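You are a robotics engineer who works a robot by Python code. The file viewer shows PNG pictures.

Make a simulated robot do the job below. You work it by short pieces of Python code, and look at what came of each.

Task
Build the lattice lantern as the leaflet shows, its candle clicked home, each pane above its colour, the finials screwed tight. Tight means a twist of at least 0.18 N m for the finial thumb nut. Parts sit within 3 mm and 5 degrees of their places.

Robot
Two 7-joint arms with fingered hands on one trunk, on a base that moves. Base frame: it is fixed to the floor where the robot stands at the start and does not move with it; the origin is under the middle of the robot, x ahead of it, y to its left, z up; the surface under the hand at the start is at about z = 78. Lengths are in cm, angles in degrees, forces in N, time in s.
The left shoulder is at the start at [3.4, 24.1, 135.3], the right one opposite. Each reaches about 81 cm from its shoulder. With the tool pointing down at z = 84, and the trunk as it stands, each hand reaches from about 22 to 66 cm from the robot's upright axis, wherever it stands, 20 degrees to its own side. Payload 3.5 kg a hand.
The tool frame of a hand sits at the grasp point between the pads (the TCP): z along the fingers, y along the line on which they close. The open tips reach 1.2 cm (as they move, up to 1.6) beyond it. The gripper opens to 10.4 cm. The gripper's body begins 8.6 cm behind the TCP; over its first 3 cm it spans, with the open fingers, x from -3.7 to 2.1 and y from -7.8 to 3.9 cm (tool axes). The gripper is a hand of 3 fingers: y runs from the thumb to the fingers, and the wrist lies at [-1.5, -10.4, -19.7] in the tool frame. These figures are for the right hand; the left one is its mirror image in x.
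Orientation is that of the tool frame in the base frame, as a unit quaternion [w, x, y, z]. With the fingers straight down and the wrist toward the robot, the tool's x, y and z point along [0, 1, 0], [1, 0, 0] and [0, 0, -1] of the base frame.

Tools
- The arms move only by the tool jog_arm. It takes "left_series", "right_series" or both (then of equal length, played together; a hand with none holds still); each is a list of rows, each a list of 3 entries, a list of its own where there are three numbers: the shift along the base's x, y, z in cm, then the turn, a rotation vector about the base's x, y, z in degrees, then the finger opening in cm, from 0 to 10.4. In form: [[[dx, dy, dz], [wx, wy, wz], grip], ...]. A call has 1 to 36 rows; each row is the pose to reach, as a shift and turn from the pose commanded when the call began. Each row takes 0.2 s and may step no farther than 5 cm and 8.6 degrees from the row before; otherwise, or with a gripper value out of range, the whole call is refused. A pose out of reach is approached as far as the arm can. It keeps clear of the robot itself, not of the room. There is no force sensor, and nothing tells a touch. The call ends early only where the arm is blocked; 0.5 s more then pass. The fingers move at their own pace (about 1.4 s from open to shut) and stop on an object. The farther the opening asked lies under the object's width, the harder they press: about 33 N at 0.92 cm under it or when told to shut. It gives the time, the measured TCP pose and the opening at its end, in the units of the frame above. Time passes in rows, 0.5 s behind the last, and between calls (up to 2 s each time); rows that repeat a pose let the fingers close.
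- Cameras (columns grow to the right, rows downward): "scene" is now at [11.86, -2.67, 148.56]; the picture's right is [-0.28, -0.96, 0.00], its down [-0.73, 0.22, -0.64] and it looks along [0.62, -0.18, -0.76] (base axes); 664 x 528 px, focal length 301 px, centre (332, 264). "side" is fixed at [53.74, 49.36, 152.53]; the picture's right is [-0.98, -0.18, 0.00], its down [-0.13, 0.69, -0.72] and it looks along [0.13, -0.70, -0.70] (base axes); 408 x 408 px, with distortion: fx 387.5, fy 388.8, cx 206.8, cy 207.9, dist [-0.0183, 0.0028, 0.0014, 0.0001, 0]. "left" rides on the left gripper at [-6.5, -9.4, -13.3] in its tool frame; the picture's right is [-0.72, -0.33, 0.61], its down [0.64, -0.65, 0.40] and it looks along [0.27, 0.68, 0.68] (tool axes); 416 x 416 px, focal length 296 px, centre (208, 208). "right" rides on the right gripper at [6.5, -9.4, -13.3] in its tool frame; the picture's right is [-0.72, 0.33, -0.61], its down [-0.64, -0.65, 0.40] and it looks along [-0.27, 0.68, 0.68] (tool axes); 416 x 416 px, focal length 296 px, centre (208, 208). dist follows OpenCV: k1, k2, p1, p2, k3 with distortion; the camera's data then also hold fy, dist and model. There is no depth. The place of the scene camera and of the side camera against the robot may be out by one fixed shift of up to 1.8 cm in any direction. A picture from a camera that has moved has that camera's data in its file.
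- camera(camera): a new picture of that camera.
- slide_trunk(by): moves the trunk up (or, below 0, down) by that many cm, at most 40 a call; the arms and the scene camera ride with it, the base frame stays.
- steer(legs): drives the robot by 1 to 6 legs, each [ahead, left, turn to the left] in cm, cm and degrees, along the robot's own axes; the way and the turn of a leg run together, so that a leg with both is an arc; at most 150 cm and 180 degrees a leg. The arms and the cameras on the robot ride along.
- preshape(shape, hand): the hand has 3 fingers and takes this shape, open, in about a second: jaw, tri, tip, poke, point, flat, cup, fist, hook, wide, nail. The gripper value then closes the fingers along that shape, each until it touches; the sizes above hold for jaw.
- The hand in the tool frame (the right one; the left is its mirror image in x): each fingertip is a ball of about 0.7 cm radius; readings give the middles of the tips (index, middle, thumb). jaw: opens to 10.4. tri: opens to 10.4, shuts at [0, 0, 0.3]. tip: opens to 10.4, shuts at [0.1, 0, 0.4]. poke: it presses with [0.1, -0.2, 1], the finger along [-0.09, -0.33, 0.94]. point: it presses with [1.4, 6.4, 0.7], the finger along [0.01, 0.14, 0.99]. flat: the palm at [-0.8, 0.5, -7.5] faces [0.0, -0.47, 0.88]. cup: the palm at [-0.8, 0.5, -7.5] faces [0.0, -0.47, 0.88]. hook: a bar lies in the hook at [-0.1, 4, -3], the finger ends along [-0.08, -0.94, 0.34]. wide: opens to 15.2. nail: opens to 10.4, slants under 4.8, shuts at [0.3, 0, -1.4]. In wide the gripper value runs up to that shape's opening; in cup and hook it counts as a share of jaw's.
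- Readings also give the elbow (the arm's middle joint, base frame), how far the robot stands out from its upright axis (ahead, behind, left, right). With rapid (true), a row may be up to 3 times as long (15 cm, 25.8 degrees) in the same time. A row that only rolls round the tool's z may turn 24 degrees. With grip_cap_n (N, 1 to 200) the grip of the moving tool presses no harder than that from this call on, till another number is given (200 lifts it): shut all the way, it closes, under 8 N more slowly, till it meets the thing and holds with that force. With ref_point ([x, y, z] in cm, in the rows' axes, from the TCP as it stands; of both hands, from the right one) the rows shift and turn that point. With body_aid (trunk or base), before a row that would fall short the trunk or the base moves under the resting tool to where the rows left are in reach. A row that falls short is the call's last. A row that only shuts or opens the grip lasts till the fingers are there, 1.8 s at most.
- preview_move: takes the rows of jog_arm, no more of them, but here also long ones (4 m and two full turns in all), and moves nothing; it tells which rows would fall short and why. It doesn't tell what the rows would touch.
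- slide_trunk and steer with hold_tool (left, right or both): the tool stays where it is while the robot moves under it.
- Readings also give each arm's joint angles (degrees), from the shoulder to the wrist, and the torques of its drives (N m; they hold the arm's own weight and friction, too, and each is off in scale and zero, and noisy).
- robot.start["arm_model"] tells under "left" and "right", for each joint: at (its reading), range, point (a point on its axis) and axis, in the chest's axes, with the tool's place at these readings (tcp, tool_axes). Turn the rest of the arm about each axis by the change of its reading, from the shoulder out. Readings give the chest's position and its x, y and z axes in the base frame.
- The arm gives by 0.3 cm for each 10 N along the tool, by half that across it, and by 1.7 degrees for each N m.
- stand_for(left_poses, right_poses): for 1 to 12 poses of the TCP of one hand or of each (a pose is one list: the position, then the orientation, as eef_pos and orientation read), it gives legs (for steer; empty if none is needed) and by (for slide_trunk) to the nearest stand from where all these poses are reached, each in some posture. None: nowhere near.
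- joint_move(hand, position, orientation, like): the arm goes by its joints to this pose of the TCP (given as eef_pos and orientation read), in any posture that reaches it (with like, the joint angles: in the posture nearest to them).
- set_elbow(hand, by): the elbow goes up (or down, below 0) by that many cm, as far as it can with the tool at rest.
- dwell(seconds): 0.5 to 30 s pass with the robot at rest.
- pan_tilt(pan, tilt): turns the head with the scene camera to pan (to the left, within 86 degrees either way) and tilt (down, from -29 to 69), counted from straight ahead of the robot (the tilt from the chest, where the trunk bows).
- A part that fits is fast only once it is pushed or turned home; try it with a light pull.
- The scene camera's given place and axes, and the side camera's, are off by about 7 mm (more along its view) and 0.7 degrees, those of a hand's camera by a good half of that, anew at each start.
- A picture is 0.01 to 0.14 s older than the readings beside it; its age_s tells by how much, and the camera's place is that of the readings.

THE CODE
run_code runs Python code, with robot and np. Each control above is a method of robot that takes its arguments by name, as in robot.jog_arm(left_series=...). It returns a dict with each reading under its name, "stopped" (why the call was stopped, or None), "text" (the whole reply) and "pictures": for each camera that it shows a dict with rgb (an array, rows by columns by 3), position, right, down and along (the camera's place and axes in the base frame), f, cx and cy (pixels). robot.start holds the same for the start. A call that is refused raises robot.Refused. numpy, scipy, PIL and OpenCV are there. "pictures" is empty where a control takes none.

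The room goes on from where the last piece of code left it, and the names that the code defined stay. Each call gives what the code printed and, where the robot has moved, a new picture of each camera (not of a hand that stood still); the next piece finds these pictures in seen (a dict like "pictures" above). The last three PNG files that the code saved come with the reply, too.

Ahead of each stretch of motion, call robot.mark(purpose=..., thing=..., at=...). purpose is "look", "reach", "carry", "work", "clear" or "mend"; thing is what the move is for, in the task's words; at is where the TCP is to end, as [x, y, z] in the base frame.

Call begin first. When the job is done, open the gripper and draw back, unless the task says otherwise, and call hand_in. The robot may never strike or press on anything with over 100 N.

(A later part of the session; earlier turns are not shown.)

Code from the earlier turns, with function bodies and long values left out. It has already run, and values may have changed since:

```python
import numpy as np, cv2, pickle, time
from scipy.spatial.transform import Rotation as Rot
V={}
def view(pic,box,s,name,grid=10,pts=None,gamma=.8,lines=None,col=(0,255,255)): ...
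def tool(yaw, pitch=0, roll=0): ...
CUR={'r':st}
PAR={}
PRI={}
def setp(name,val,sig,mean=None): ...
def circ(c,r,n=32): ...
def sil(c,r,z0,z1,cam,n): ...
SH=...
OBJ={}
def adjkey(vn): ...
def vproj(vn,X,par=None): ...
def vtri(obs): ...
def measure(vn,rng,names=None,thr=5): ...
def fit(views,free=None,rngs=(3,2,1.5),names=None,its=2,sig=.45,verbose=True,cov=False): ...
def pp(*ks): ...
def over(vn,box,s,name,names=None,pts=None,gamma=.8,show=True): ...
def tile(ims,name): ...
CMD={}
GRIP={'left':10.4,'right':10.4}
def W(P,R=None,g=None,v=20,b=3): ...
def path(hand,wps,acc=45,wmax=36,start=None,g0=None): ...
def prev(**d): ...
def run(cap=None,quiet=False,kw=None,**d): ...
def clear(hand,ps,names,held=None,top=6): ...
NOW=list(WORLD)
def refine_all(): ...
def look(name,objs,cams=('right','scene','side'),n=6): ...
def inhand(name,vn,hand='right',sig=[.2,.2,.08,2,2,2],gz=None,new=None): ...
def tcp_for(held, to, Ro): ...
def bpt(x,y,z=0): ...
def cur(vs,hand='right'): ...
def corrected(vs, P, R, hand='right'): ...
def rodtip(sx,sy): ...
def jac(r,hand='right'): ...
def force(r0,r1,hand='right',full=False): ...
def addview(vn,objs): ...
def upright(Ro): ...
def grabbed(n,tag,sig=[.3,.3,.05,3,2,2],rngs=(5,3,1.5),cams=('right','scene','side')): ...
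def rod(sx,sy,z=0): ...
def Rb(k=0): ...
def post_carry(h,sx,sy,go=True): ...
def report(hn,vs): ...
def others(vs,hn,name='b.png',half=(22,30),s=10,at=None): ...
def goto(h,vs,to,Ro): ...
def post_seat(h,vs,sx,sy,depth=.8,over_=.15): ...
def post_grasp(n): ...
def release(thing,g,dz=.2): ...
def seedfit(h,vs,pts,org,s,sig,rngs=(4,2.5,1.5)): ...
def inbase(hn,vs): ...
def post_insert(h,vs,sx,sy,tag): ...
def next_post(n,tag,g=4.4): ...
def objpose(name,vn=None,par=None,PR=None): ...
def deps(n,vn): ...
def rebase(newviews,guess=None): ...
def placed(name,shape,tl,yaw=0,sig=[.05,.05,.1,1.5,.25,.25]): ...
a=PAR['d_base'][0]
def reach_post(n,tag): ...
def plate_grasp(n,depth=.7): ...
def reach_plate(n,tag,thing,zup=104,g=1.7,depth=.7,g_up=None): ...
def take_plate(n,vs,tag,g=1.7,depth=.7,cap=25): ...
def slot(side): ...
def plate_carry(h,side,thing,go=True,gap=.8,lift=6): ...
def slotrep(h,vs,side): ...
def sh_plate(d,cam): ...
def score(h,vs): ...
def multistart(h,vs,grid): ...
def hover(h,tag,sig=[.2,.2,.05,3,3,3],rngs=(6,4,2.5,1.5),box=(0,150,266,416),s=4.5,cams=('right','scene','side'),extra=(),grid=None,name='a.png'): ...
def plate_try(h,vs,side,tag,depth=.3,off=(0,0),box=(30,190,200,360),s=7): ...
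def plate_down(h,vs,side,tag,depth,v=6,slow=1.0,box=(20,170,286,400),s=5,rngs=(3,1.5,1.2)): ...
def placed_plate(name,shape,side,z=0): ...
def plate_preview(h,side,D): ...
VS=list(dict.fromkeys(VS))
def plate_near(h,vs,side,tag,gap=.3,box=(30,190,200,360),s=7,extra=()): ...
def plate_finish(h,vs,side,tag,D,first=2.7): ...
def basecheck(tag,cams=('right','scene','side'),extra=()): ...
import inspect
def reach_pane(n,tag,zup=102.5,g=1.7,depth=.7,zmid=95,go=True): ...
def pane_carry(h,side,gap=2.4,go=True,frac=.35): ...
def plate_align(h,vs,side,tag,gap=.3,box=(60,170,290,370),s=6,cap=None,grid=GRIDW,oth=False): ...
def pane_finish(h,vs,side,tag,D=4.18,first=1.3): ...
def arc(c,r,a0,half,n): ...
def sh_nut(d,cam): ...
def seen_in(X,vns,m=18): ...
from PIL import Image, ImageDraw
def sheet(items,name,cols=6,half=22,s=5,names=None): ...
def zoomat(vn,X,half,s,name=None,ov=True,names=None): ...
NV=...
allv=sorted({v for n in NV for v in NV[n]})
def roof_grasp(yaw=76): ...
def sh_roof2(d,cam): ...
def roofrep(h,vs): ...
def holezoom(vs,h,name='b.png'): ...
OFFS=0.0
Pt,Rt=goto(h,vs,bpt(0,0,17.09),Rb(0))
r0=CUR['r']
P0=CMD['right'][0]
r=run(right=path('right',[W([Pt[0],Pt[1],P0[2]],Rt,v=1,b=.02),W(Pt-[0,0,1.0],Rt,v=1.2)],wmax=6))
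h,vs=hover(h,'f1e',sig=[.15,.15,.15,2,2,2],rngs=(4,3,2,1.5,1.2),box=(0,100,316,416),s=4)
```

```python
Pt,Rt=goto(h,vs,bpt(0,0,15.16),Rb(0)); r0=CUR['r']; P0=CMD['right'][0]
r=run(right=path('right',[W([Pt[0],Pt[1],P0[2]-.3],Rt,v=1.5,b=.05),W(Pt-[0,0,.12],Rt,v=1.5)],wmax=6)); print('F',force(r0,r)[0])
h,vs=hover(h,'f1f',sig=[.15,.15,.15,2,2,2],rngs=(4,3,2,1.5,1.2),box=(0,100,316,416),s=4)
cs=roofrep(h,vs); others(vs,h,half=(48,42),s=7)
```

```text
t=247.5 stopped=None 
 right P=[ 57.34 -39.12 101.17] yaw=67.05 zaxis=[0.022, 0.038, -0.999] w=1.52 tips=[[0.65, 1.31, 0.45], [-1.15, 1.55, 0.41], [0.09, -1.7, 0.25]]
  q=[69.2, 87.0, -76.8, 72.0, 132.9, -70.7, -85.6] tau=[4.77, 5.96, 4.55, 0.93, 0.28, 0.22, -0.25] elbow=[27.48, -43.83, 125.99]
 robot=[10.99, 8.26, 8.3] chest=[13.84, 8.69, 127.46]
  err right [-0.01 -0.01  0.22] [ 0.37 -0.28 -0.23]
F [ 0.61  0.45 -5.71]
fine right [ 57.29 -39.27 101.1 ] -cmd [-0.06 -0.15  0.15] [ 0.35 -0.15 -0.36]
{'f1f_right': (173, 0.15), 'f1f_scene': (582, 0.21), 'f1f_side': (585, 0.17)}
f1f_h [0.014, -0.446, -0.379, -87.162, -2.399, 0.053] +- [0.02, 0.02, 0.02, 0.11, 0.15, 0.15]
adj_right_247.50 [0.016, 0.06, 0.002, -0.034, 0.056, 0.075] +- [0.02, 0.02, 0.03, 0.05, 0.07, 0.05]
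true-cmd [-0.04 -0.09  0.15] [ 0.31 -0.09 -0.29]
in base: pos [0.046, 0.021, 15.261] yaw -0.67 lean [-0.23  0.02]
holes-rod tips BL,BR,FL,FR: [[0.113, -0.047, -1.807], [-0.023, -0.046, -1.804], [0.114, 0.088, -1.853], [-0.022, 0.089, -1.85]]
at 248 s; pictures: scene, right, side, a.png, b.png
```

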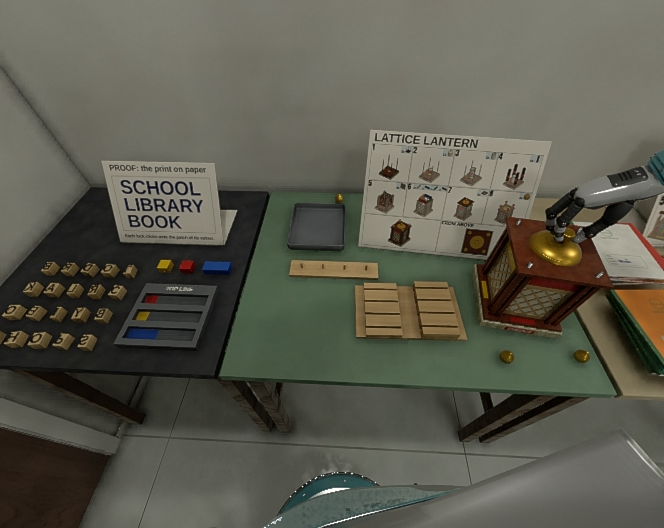

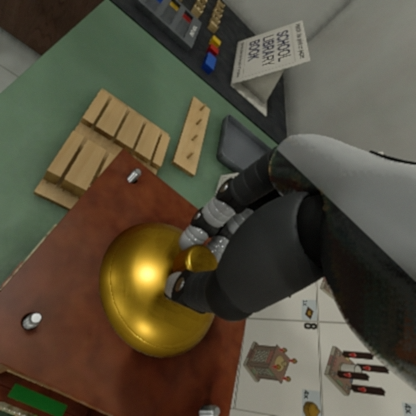

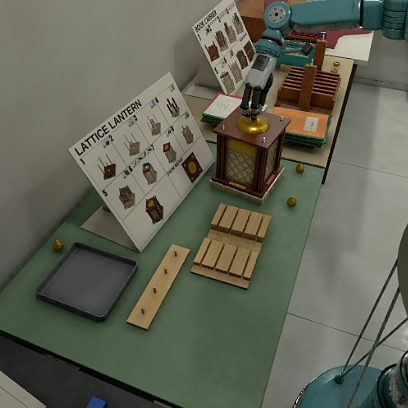

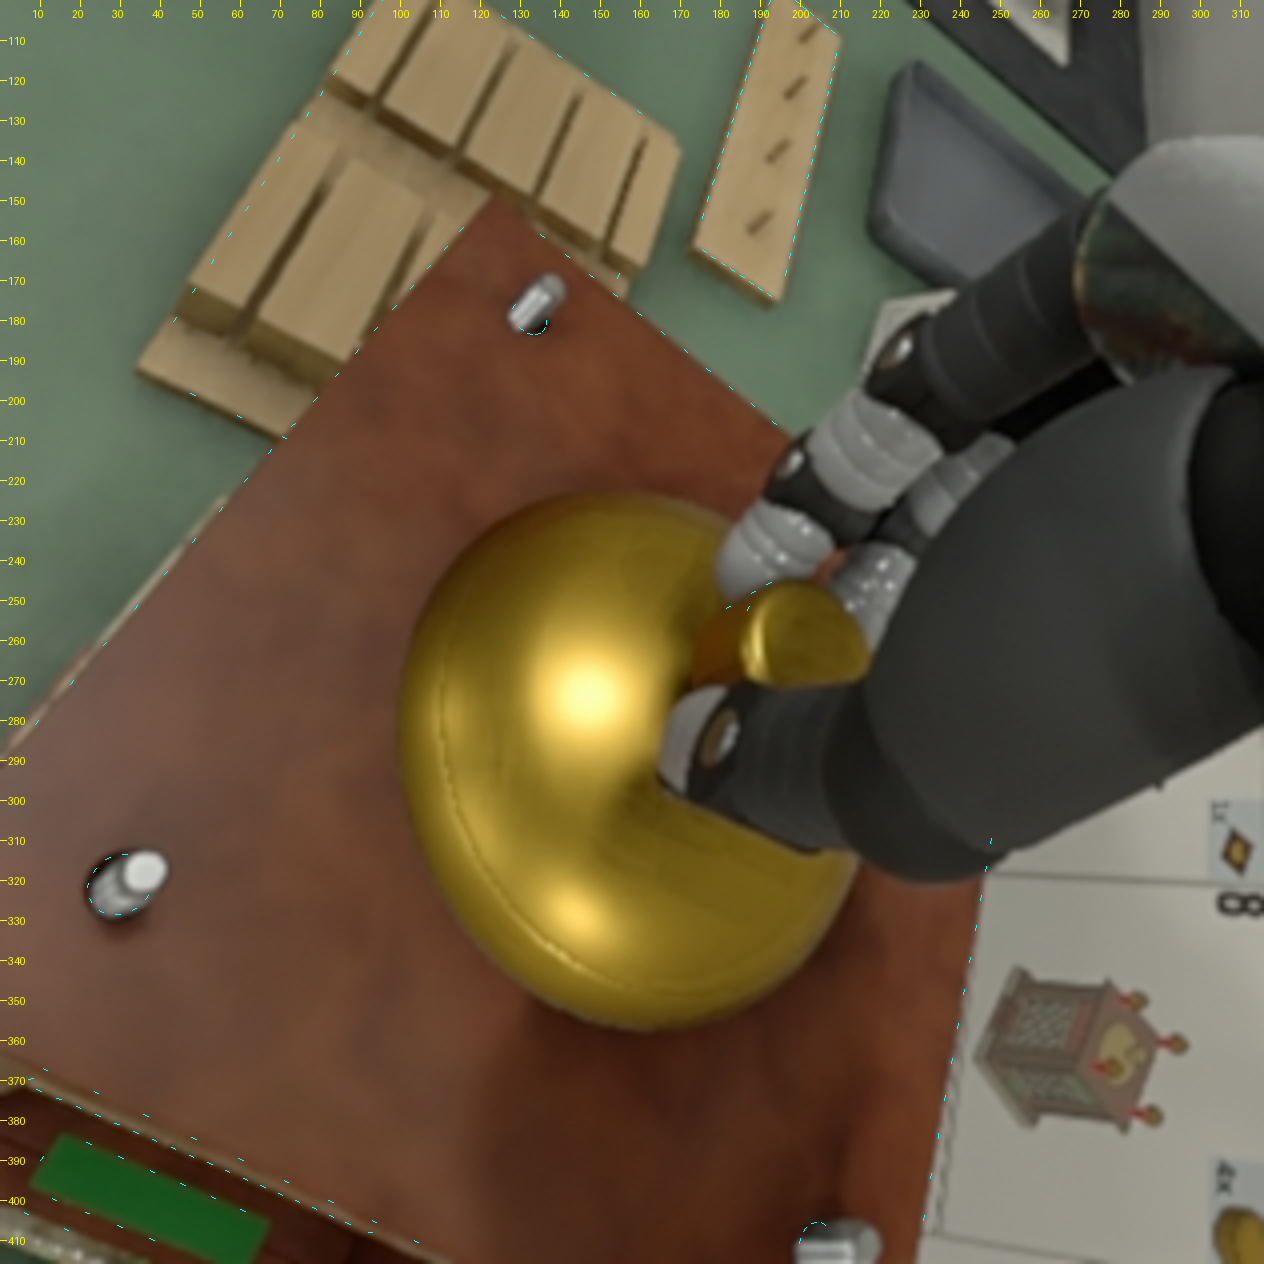

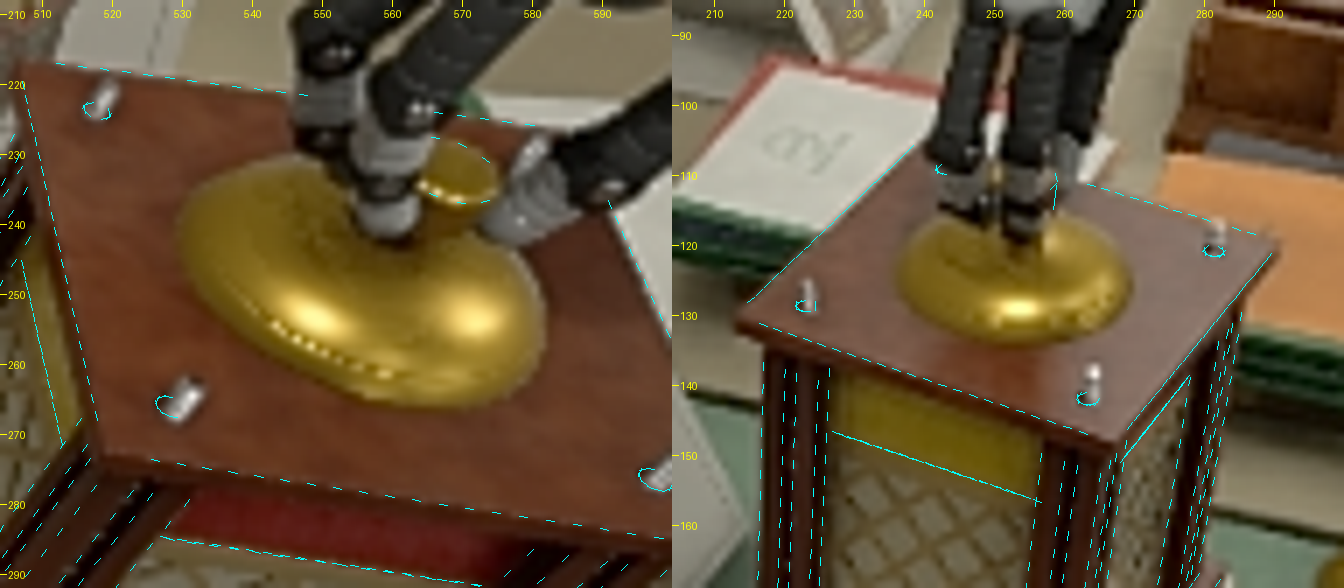

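```python
placed('RF','roof',[0.04,0.02,15.24],-0.6,sig=[.1,.1,.1,1,.3,.3]); release('roof',4.0,dz=.12); vs,moved=basecheck('f1g',extra=('RF',))
for j in robot.start['arm_model']['right']['joints'] if isinstance(robot.start['arm_model']['right'],dict) and 'joints' in robot.start['arm_model']['right'] else [robot.start['arm_model']['right']]: print(j)
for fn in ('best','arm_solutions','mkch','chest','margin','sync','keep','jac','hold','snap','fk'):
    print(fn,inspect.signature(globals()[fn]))
print(CUR['r']['text'])
```

```text
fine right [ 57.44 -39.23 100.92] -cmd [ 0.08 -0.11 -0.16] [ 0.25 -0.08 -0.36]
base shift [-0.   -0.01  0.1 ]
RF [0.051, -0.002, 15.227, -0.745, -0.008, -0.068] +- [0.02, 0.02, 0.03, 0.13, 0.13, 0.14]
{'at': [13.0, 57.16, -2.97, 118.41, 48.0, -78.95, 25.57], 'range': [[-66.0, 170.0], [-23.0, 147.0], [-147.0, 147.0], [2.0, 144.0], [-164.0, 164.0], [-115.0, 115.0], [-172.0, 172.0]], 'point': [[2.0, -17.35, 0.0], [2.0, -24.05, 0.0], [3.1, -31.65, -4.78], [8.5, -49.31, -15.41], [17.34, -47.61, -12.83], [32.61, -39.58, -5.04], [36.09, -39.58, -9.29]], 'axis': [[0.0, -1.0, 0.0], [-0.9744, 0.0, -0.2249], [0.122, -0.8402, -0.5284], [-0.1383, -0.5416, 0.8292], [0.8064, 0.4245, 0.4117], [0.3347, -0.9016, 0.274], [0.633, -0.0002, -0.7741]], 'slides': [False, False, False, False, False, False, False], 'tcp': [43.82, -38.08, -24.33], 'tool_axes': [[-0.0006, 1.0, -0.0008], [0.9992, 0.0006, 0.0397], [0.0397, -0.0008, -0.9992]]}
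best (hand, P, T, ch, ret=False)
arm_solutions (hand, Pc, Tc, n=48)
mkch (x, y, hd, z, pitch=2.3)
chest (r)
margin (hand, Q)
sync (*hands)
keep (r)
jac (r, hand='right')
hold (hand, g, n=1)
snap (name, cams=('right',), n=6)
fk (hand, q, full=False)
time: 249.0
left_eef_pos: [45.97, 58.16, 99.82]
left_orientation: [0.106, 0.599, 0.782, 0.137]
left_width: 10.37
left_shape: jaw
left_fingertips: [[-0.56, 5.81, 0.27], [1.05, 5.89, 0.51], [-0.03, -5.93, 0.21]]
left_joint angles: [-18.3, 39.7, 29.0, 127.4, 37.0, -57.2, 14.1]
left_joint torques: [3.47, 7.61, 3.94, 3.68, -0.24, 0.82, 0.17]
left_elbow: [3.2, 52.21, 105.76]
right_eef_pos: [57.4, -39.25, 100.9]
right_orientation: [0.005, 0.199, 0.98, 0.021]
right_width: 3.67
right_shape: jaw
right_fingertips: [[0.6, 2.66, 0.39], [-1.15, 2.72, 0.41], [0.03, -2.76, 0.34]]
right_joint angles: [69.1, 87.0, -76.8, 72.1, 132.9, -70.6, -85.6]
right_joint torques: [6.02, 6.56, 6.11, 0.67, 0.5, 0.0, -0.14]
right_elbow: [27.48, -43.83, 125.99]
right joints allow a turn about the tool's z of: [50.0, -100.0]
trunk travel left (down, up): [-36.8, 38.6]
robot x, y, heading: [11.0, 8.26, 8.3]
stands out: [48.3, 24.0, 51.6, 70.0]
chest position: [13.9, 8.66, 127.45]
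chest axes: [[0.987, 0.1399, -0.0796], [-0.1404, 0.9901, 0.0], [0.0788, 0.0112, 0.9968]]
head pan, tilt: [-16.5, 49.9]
at 249 s; pictures: scene, right, side
```

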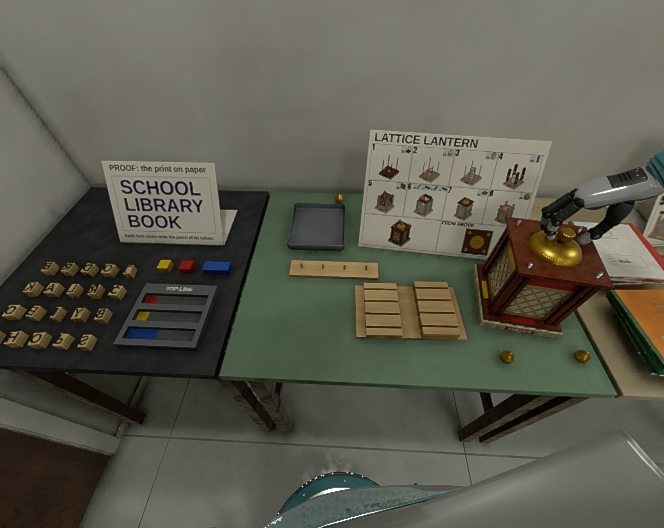

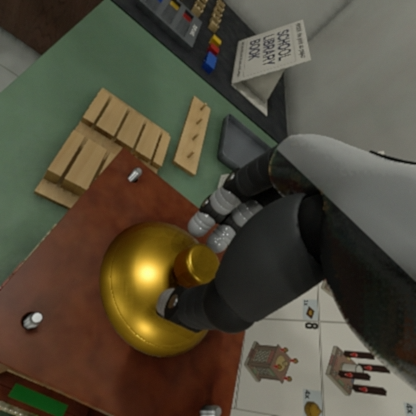

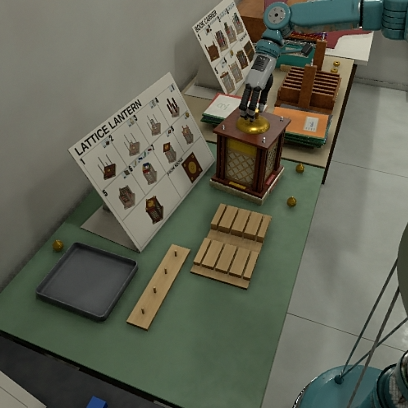

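```python
def sh_nut(d,cam):
    r,hb,hc,z0=d; a0=np.arctan2(cam[1],cam[0])
    E=[arc([0,0,hb],r,a0,140,22),arc([0,0,z0],r,a0,75,12)]+sil([0,0],r,z0,hb,cam,3)
    return E,[('c',[0,0],r*.98,z0,hb),('c',[0,0],r*.55,0,hb+(hc-hb)*.4),('c',[0,0],r*.2,hb,hc)]
SH['nut']=sh_nut; setp('d_nut',[1.25,1.5,3.0,.55],[.2,.4,1e-4,.4])
PAR['nC'][:2]=[79.4,-53.6]; PRI['nC']=(PAR['nC'].copy(),PRI['nC'][1])
fit(allv,free=lambda k:k in NV or k=='d_nut',rngs=(3,2.5,2,1.5,1.2),names=list(NV)); pp('d_nut',*NV)
sheet([(vn,objpose(n)[1]+[0,0,1.2],[n]) for n,vn in (('nA','h2_right'),('nA','g1g_right'),('nA','g1d_right'),('nC','p3f_right'),('nC','l1c3_right'),('nD','p1a_right'),('nD','b1a0_right'),('nB','s0_right'),('nD','s1_left'))],'a.png',cols=3,half=24,s=9)
print(vtri([('g1g_right',(34,147.3)),('h2_right',(56,221.3)),('h1_right',(44.5,238.3))]) if True else 0)
```

```text
{'g1d_right': (39, 0.19), 'g1e_right': (40, 0.18), 'g1g_right': (40, 0.2), 'g1g_scene': (120, 0.31), 'g1g_side': (120, 0.19), 'h1_right': (38, 0.27), 'h2_right': (40, 0.31), 'l1b_right': (38, 0.33), 'l1c3_right': (38, 0.4), 'l1d_right': (40, 0.52), 'p1a_right': (38, 0.41), 'p1b_right': (39, 0.24), 'p2a_right': (33, 0.36), 'p3a0_right': (40, 0.49), 'p3b_right': (40, 0.33), 'p3f_right': (38, 0.51), 's0_right': (40, 0.23), 's0_scene': (80, 0.15), 's1_left': (39, 0.43)}
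d_nut [1.262, 1.445, 3.0, 0.513] +- [0.01, 0.03, 0.0, 0.05]
nA [44.448, -30.9, 0.0, 0.0, 0.0, 0.0] +- [0.01, 0.01, 0.0, 0.0, 0.0, 0.0]
nB [42.388, -46.41, 0.0, 0.0, 0.0, 0.0] +- [0.03, 0.04, 0.0, 0.0, 0.0, 0.0]
nC [79.553, -53.76, 0.0, 0.0, 0.0, 0.0] +- [0.05, 0.04, 0.0, 0.0, 0.0, 0.0]
nD [101.288, -3.999, 0.0, 0.0, 0.0, 0.0] +- [0.05, 0.03, 0.0, 0.0, 0.0, 0.0]
[ 44.42 -30.9   81.02]
at 249 s; pictures: a.png
```

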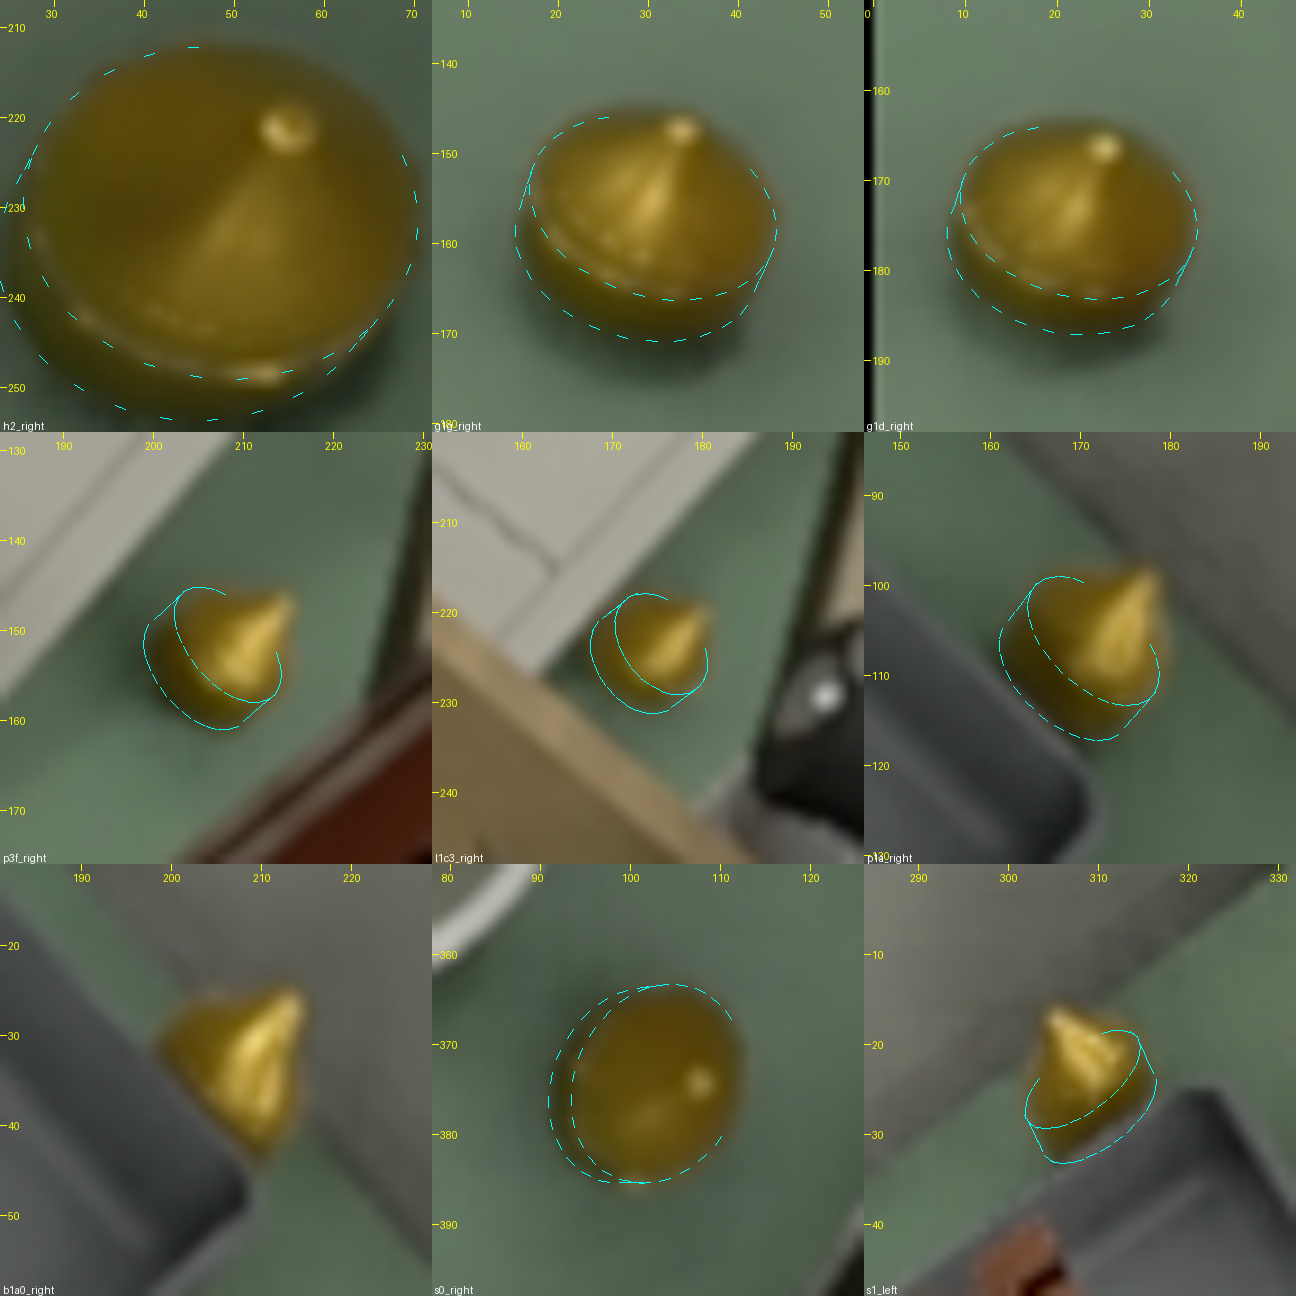

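```python
for n in ('nA','nB','nC','nD'):
    if n not in NOW: NOW.append(n)
NC=np.array([-.25,-.1,.33])   # where the band's middle lies in the tool frame
def nut_pose(X,yaw,pitch=2.3,zb=1.0,c=None):
    R=tool(yaw,pitch); return np.array(X,float)+[0,0,zb]-R@(NC if c is None else c),R
def rawprev(poses,hand='right',g=None,show=True):
    P0,R0=CMD[hand]; rw=[[list(map(float,P-P0)),list(map(float,np.degrees(Rot.from_matrix(R@R0.T).as_rotvec()))),GRIP[hand] if g is None else g] for P,R in poses]
    t=robot.preview_move(**{hand+'_series':rw})['text']
    if show: print(t.split('\n')[0][:420])
    return t
XA=objpose('nA')[1]; P0,R0=CMD['right']
for nm,(sx,sy) in dict(FL=(-1,1),FR=(-1,-1),BL=(1,1),BR=(1,-1)).items():
    X=rod(sx,sy,16.5); print(nm,X)
    up=[67,80,90,100,110,120,130,140,150,160]; print('up',up); rawprev([nut_pose(X,y) for y in up])
    dn=[67,40,20,0,-10,-20,-30,-40,-50,-60,-70]; print('dn',dn); rawprev([nut_pose(X,y) for y in dn])
```

```text
FL [ 54.17 -31.97  97.61]
up [67, 80, 90, 100, 110, 120, 130, 140, 150, 160]
every row is in reach
dn [67, 40, 20, 0, -10, -20, -30, -40, -50, -60, -70]
every row is in reach
FR [ 50.31 -42.89  97.61]
up [67, 80, 90, 100, 110, 120, 130, 140, 150, 160]
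every row is in reach
dn [67, 40, 20, 0, -10, -20, -30, -40, -50, -60, -70]
every row is in reach
BL [ 65.09 -35.84  97.61]
up [67, 80, 90, 100, 110, 120, 130, 140, 150, 160]
right hand would fall short: row 4, 5, 6, 7, 8, 9, 10 (row 4: the arm is stretched; short by 0.2 cm and 6.0 degrees; no clear posture reaches the last pose from here; it does with the base 10.0 cm ahead and 0.0 to the left; it does with the tool turned by [-10.0, -28.0, 0.0] degrees about the base axes; with body_aid the robot looks for a place from which the rows are in reach)
dn [67, 40, 20, 0, -10, -20, -30, -40, -50, -60, -70]
every row is in reach
BR [ 61.22 -46.76  97.61]
up [67, 80, 90, 100, 110, 120, 130, 140, 150, 160]
right hand would fall short: row 2, 3, 4, 5, 6, 7, 8, 9, 10 (row 2: the arm is stretched; short by 0.3 cm and 14.0 degrees; no clear posture reaches the last pose from here; it does with the base 7.1 cm ahead and -7.1 to the left; it does with the tool turned by [-10.0, -28.0, 0.0] degrees about the base axes; with body_aid the robot looks for a place from which the rows are in reach)
dn [67, 40, 20, 0, -10, -20, -30, -40, -50, -60, -70]
every row is in reach
at 249 s; pictures: scene, side
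```

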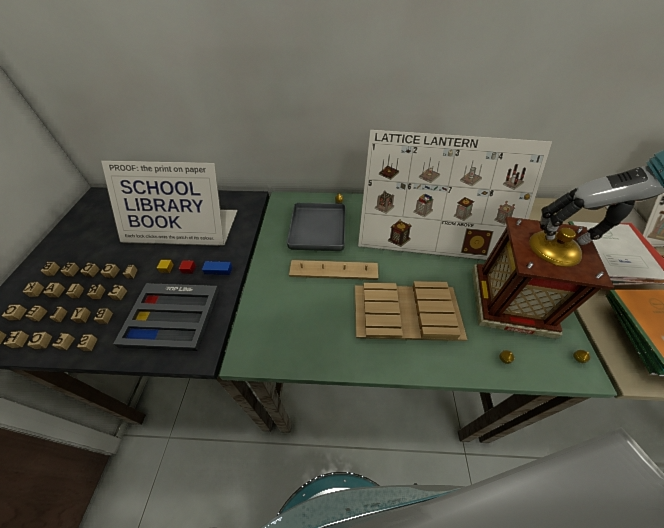

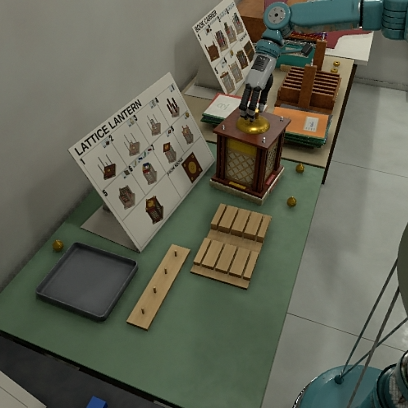

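```python
Pg,Rg=nut_pose(objpose('nA')[1],10); P0,R0=CMD['right']; print(Pg)
wps=[W(P0+[0,0,3.5],b=1.5,v=12),W([46,-33,103],tool(22,2.3),b=3,v=16),W([Pg[0]-.5,Pg[1],92],Rg,b=3,v=18),W(Pg+[0,0,3.2],Rg,g=4.0,v=14,b=1)]
p2=path('right',wps,wmax=40); clear('right',p2,NOW); _=prev(right=path('right',wps+[W(Pg,v=8)],wmax=40))
clear('right',path('right',[W(Pg,Rg,g=4,v=4)],start=(Pg+[0,0,3],Rg),g0=4),NOW)
```

```text
[ 44.49 -30.64  79.31]
clear: [('RF', (0.61, 'thumb', 1)), ('nA', (1.83, 'thumb', 15)), ('Q_FL', (2.92, 'fing', 15)), ('table', (3.05, 'thumb', 15)), ('base', (3.76, 'fing', 10)), ('LF', (3.89, 'fing', 15))]
17 rows: every row is in reach
right fingertips at the last pose, as now bent (base frame): [[47.0, -29.7, 79.0], [47.3, -31.3, 79.0], [41.7, -31.2, 78.8]]
clear: [('Q_FL', (-1.26, 'fing', 1)), ('RF', (-1.13, 'fing', 1)), ('base', (-0.69, 'fing', 1)), ('LF', (-0.68, 'fing', 1)), ('PF', (-0.46, 'fing', 1)), ('PL', (-0.46, 'fing', 1))]
at 249 s; pictures: scene, side
```

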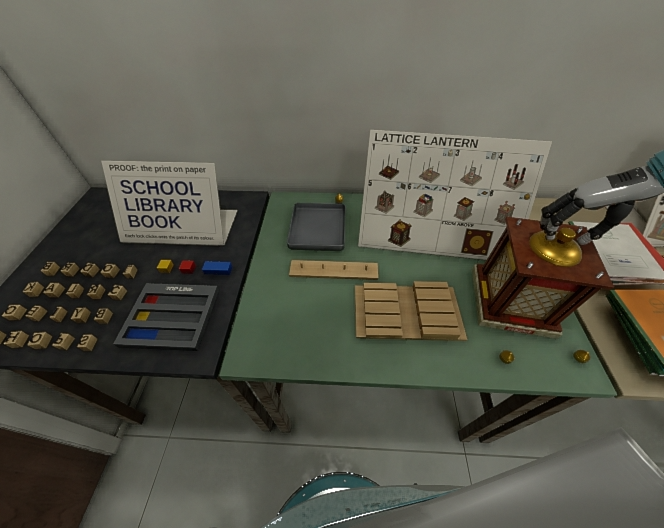

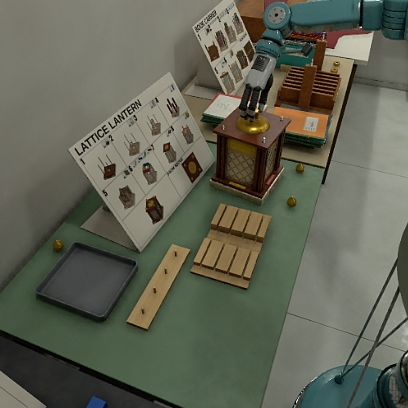

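```python
robot.mark(purpose='reach',thing='finial',at=Pg.round(1).tolist())
r=run(right=p2)
vs=look('n1a0',NOW); fit(vs,free=lambda k:k.startswith('adj') or k in('nA','d_nut'),rngs=(4,2.5,1.5,1.2)); pp('nA','d_nut'); print('true-cmd',cur(vs)[0]-CMD['right'][0]); VS.append(vs[0])
_=over(vs[0],(100,200,260,360),7,'a.png')
```

```text
t=252.7 stopped=None 
 right P=[ 44.43 -30.5   82.38] yaw=10.07 zaxis=[0.038, 0.005, -0.999] w=3.68 tips=[[0.61, 2.8, 0.4], [-1.15, 2.72, 0.41], [0.03, -2.76, 0.34]]
  q=[90.1, 95.1, -147.9, 117.8, -27.4, -25.6, 108.9] tau=[1.95, 0.59, 3.31, 2.13, -0.42, -0.25, -0.16] elbow=[22.15, -44.56, 124.87]
 robot=[11.0, 8.26, 8.3] chest=[13.73, 8.78, 127.3]
  err right [-0.06  0.14 -0.13] [-0.13  0.09  0.06]
fine right [ 44.46 -30.68  82.54] -cmd [-0.03 -0.04  0.02] [-0.17 -0.05  0.09]
{'n1a0_right': (88, 0.34), 'n1a0_scene': (628, 0.2), 'n1a0_side': (709, 0.18)}
nA [44.478, -30.829, 0.0, 0.0, 0.0, 0.0] +- [0.04, 0.05, 0.0, 0.0, 0.0, 0.0]
d_nut [1.231, 1.481, 3.0, 0.494] +- [0.03, 0.07, 0.0, 0.08]
true-cmd [ 0.01  0.11 -0.04]
at 253 s; pictures: scene, right, side, a.png
```

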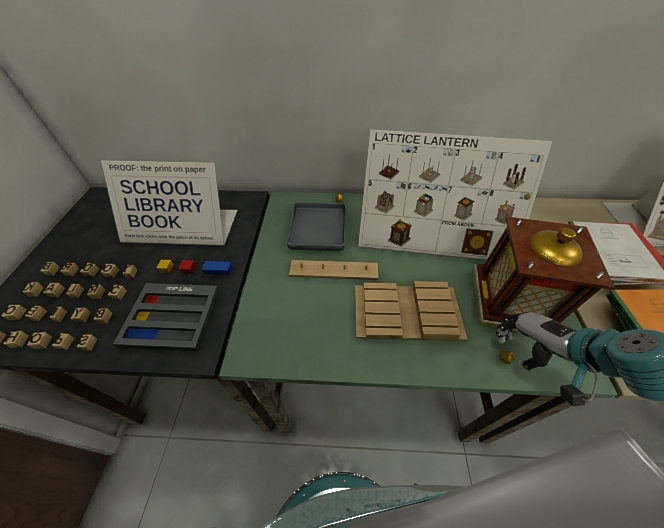

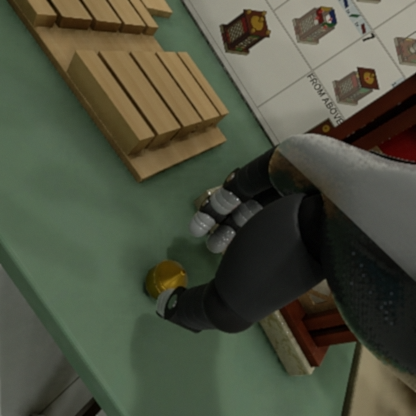

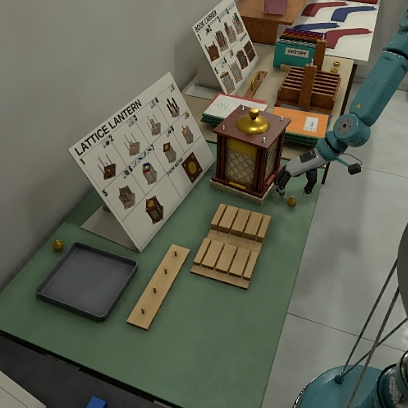

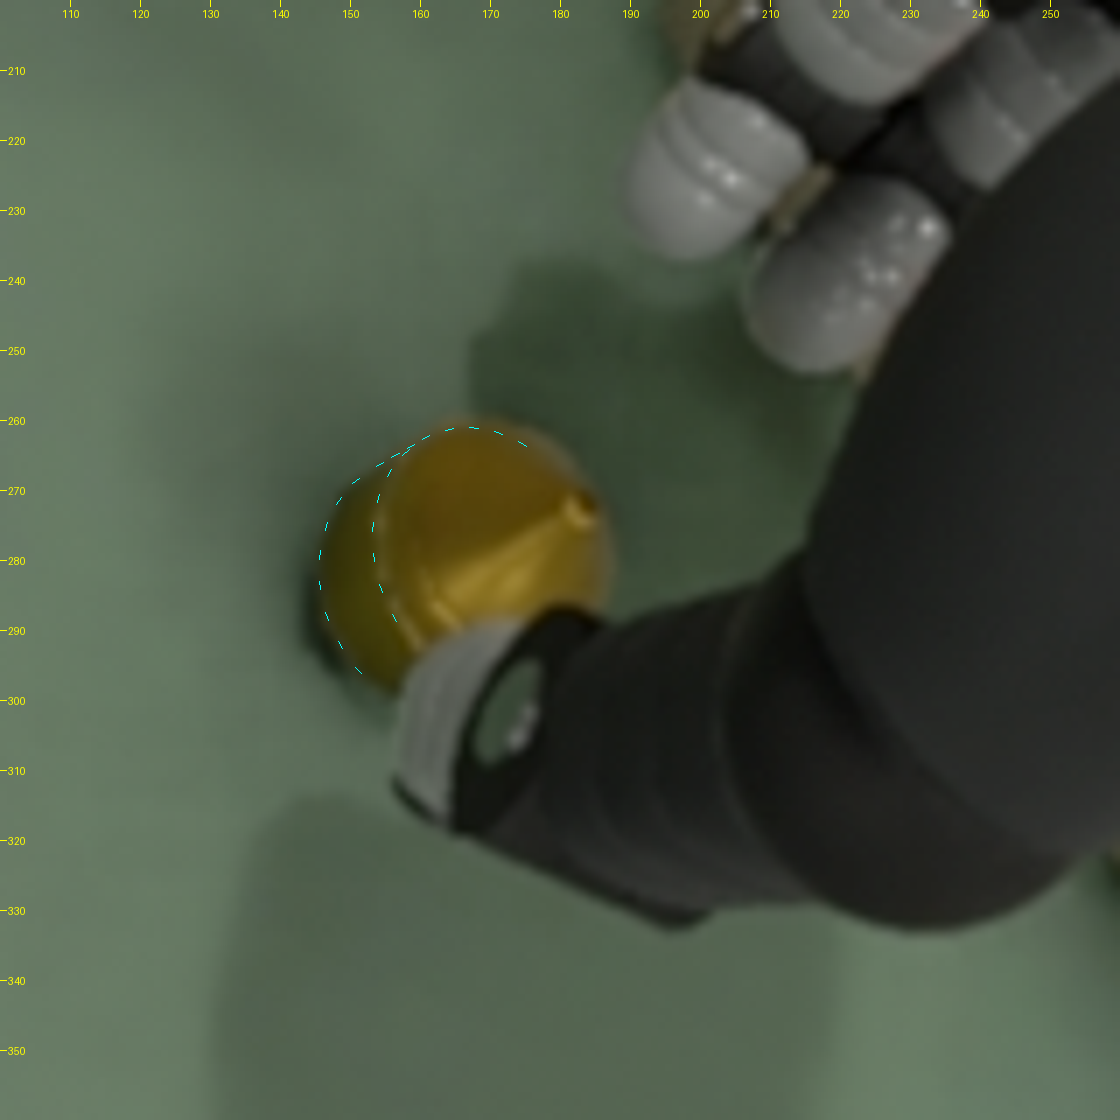

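```python
fit(vs+['h1_right','h2_right','g1g_right','g1d_right','g1e_right'],free=lambda k:k==adjkey(vs[0]) or k in('nA','d_nut'),rngs=(2,1.5,1.2),verbose=False); pp('nA','d_nut'); print('true-cmd',cur(vs)[0]-CMD['right'][0])
setp('d_nut',[1.26,1.45,3.05,.5],[.02,.03,1e-4,.04])
Pg,Rg=nut_pose(objpose('nA')[1],10); Pc,Rc_=corrected(vs,Pg,Rg)
pa=path('right',[W(Pc+[0,0,1.5],Rc_,g=4,v=5,b=.3),W(Pc,Rc_,g=4,v=3.5)])
if 'every row' in prev(right=pa)['text']:
    r=run(right=pa+[(Pc,Rc_,0),(Pc,Rc_,0)],cap=12)
    h,vs=grabbed('nA','n1a',sig=[.3,.3,.1,1e-3,4,4]); _=over(vs[0],(120,190,280,350),7,'a.png'); print(h,OBJ[h]); others(vs,h,half=(20,20),s=15)
```

```text
nA [44.459, -30.88, 0.0, 0.0, 0.0, 0.0] +- [0.02, 0.01, 0.0, 0.0, 0.0, 0.0]
d_nut [1.257, 1.474, 3.0, 0.496] +- [0.01, 0.04, 0.0, 0.05]
true-cmd [ 0.01  0.1  -0.04]
4 rows: every row is in reach
right fingertips at the last pose, as now bent (base frame): [[47.1, -29.7, 79.0], [47.3, -31.4, 79.0], [41.7, -31.3, 78.9]]
t=255.4 stopped=None 
 right P=[ 44.37 -30.54  79.3 ] yaw=9.97 zaxis=[0.036, 0.014, -0.999] w=1.42 tips=[[0.57, 1.07, 0.47], [-1.21, 1.28, 0.38], [0.04, -1.95, 0.28]]
  q=[81.7, 85.5, -147.8, 111.5, -42.1, -30.4, 130.3] tau=[2.89, 1.77, 2.53, 1.39, -0.43, -0.54, -0.13] elbow=[26.71, -43.9, 123.88]
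 robot=[11.0, 8.26, 8.3] chest=[13.7, 8.8, 127.3]
  err right [-0.13  0.18 -0.06] [0.24 0.16 0.11]
fine right [ 44.37 -30.67  79.22] -cmd [-0.12  0.05 -0.14] [0.32 0.11 0.18]
{'n1a_right': (53, 0.51), 'n1a_scene': (641, 0.2), 'n1a_side': (687, 0.19)}
nAh [-0.213, -0.351, -0.297, -10.038, -0.885, 1.905] +- [0.14, 0.06, 0.09, 0.0, 2.87, 3.61]
adj_right_255.40 [0.064, 0.056, 0.099, -0.032, 0.002, -0.027] +- [0.04, 0.02, 0.03, 0.07, 0.09, 0.08]
true-cmd [-0.06  0.11 -0.04]
nAh {'shape': 'nut', 'frame': 'right', 'z': None, 'gz': np.float64(1.0230499315319852)}
at 255 s; pictures: scene, right, side, a.png, b.png
```

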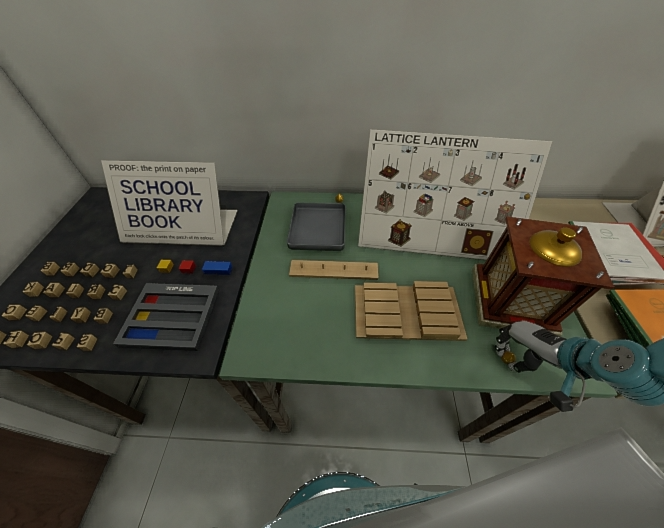

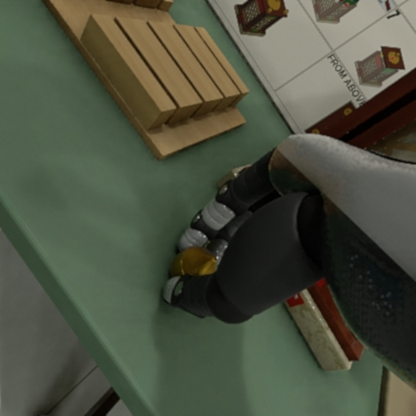

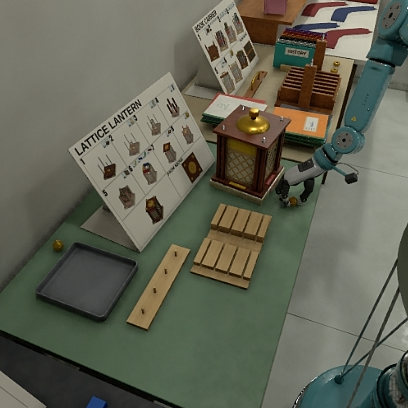

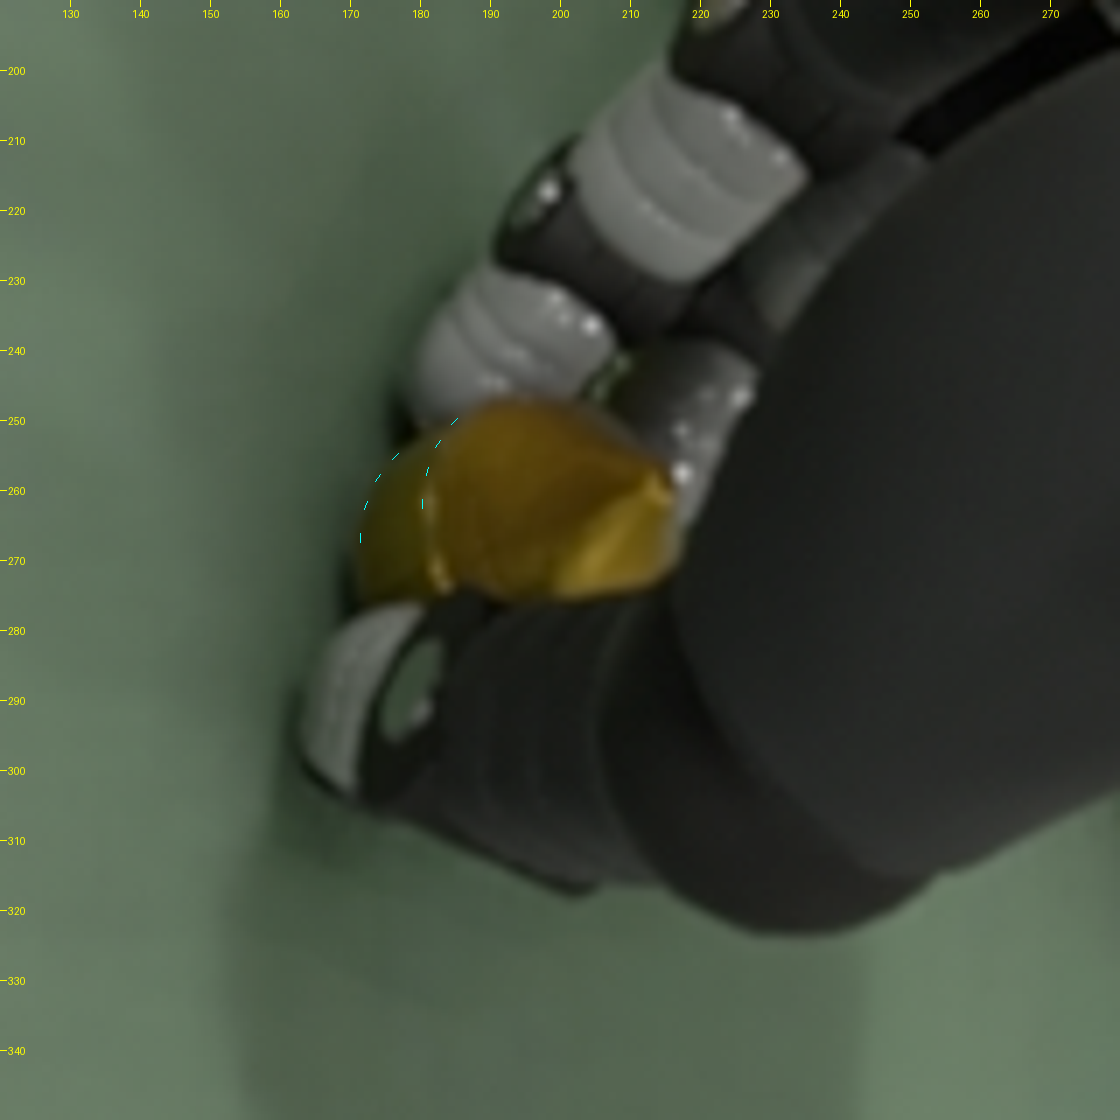

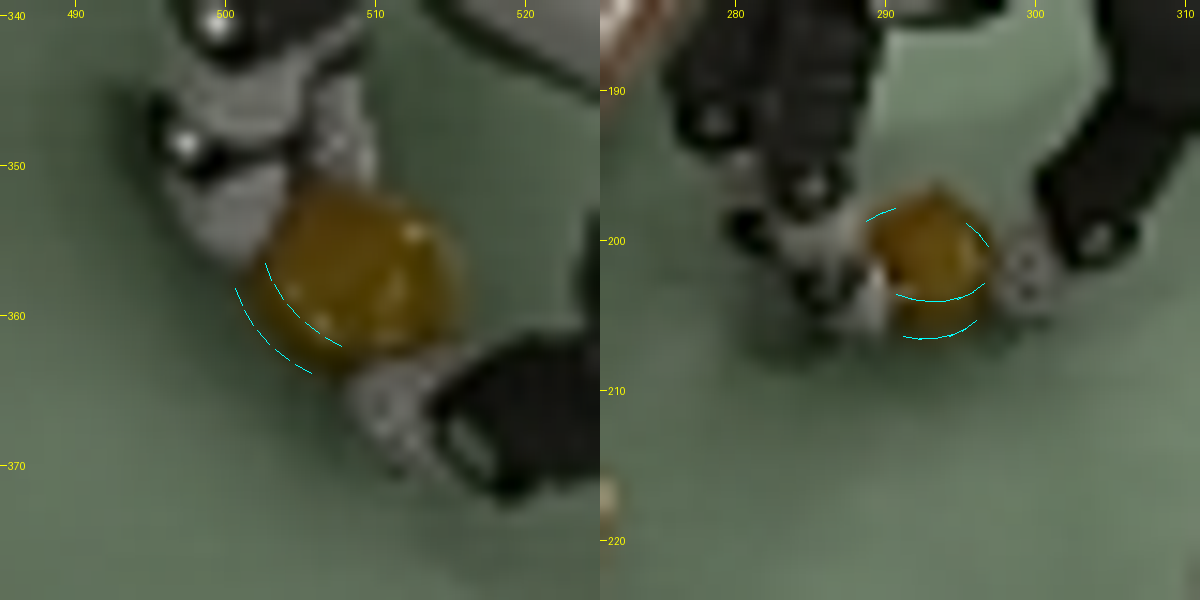

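```python
from scipy import ndimage as ndi
from scipy.spatial import ConvexHull
from scipy.optimize import least_squares
print(V[vs[0]].keys()); 
def rgbof(vn):
    v=V[vn]
    for k in ('rgb','img','im'):
        if k in v: return np.asarray(v[k],float)
    return np.asarray(v['pic']['rgb'],float)
im=rgbof(vs[0]); print(im.shape,im.max())
def brass(im):
    return (np.minimum(im[...,0],im[...,1])-im[...,2])/(im.sum(-1)+30)
b=brass(im)
Image.fromarray((np.clip(b[220:310,150:240]/.4,0,1)*255).astype(np.uint8)).resize((900,900),Image.BICUBIC).save('a.png')
import dis
print([i.argval for i in dis.get_instructions(measure) if i.opname in('LOAD_CONST','LOAD_GLOBAL','LOAD_ATTR')])
print([i.argval for i in dis.get_instructions(addview) if i.opname in('LOAD_CONST','LOAD_GLOBAL','LOAD_ATTR')])
```

```text
dict_keys(['position', 'right', 'down', 'along', 'f', 'cx', 'cy', 'age_s', 'rgb', 'cam', 'r', 'fine', 'sp'])
(416, 416, 3) 181.0
['V', 'rgb', 'astype', 'float', 'visible', 'np', 'vstack', 'values', 1, 'np', 'vstack', 'values', 2, 0, ('spline_filter',), 'sp', 'range', 3, Ellipsis, 3, 'sp', 'items', 'np', 'c_', None, None, 1, None, None, 0, 'np', 'arange', 1, 1.01, 0.125, None, None, None, None, None, None, None, None, None, None, None, None, None, 'np', 'array', (-1, 0, 1.0), None, None, None, None, None, None, None, None, None, 'np', 'stack', 'range', 3, 'map_coordinates', 'sp', (Ellipsis, 1), 0.5, (Ellipsis, 0), 0.5, 3, False, 'nearest', ('order', 'prefilter', 'mode'), 'mean', 2, -1, 'np', 'linalg', 'norm', None, None, 8, None, None, None, None, -8, -1, ('axis',), 4, -4, None, None, 1, -1, None, None, None, -2, None, None, 1, -1, None, None, 2, None, 'np', 'where', None, None, 1, -1, 0.7, 'np', 'exp', -0.5, 1, -1, 0.55, 2, 0, 'argmax', 1, 1, 'np', 'arange', 'len', 1, 1, 0.0625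, 2, 1e-09, 'max', 1, 0, None, None, None, None, 'np', 'abs', None, None, None, 'sum', -1, 'np', 'abs', None, None, None, 'sum', -1, 'np', 'abs', 'T', 0.9, 'np', 'where', 4, 0.25, 9, 'min', 1, 'np', 'minimum', 1, 25, 'np', 'where', 1.3, 0.25, 'np', 'where', 2.2, 0.6, 1, 'any', None, None, None]
['list', 'SC', 'adjkey', 'PAR', 'setp', 'np', 'zeros', 6, 0.07, 3, 0.09, 3, 'V', 'cam', ('left', 'right'), 'np', 'array', 'r', 'cam', '_eef_pos', 'fine', 'cam', 0, 2, 'setp', 'np', 'r_', 0, 0, 0, 0.055, 3, 0.09, 3]
at 255 s; pictures: a.png
```

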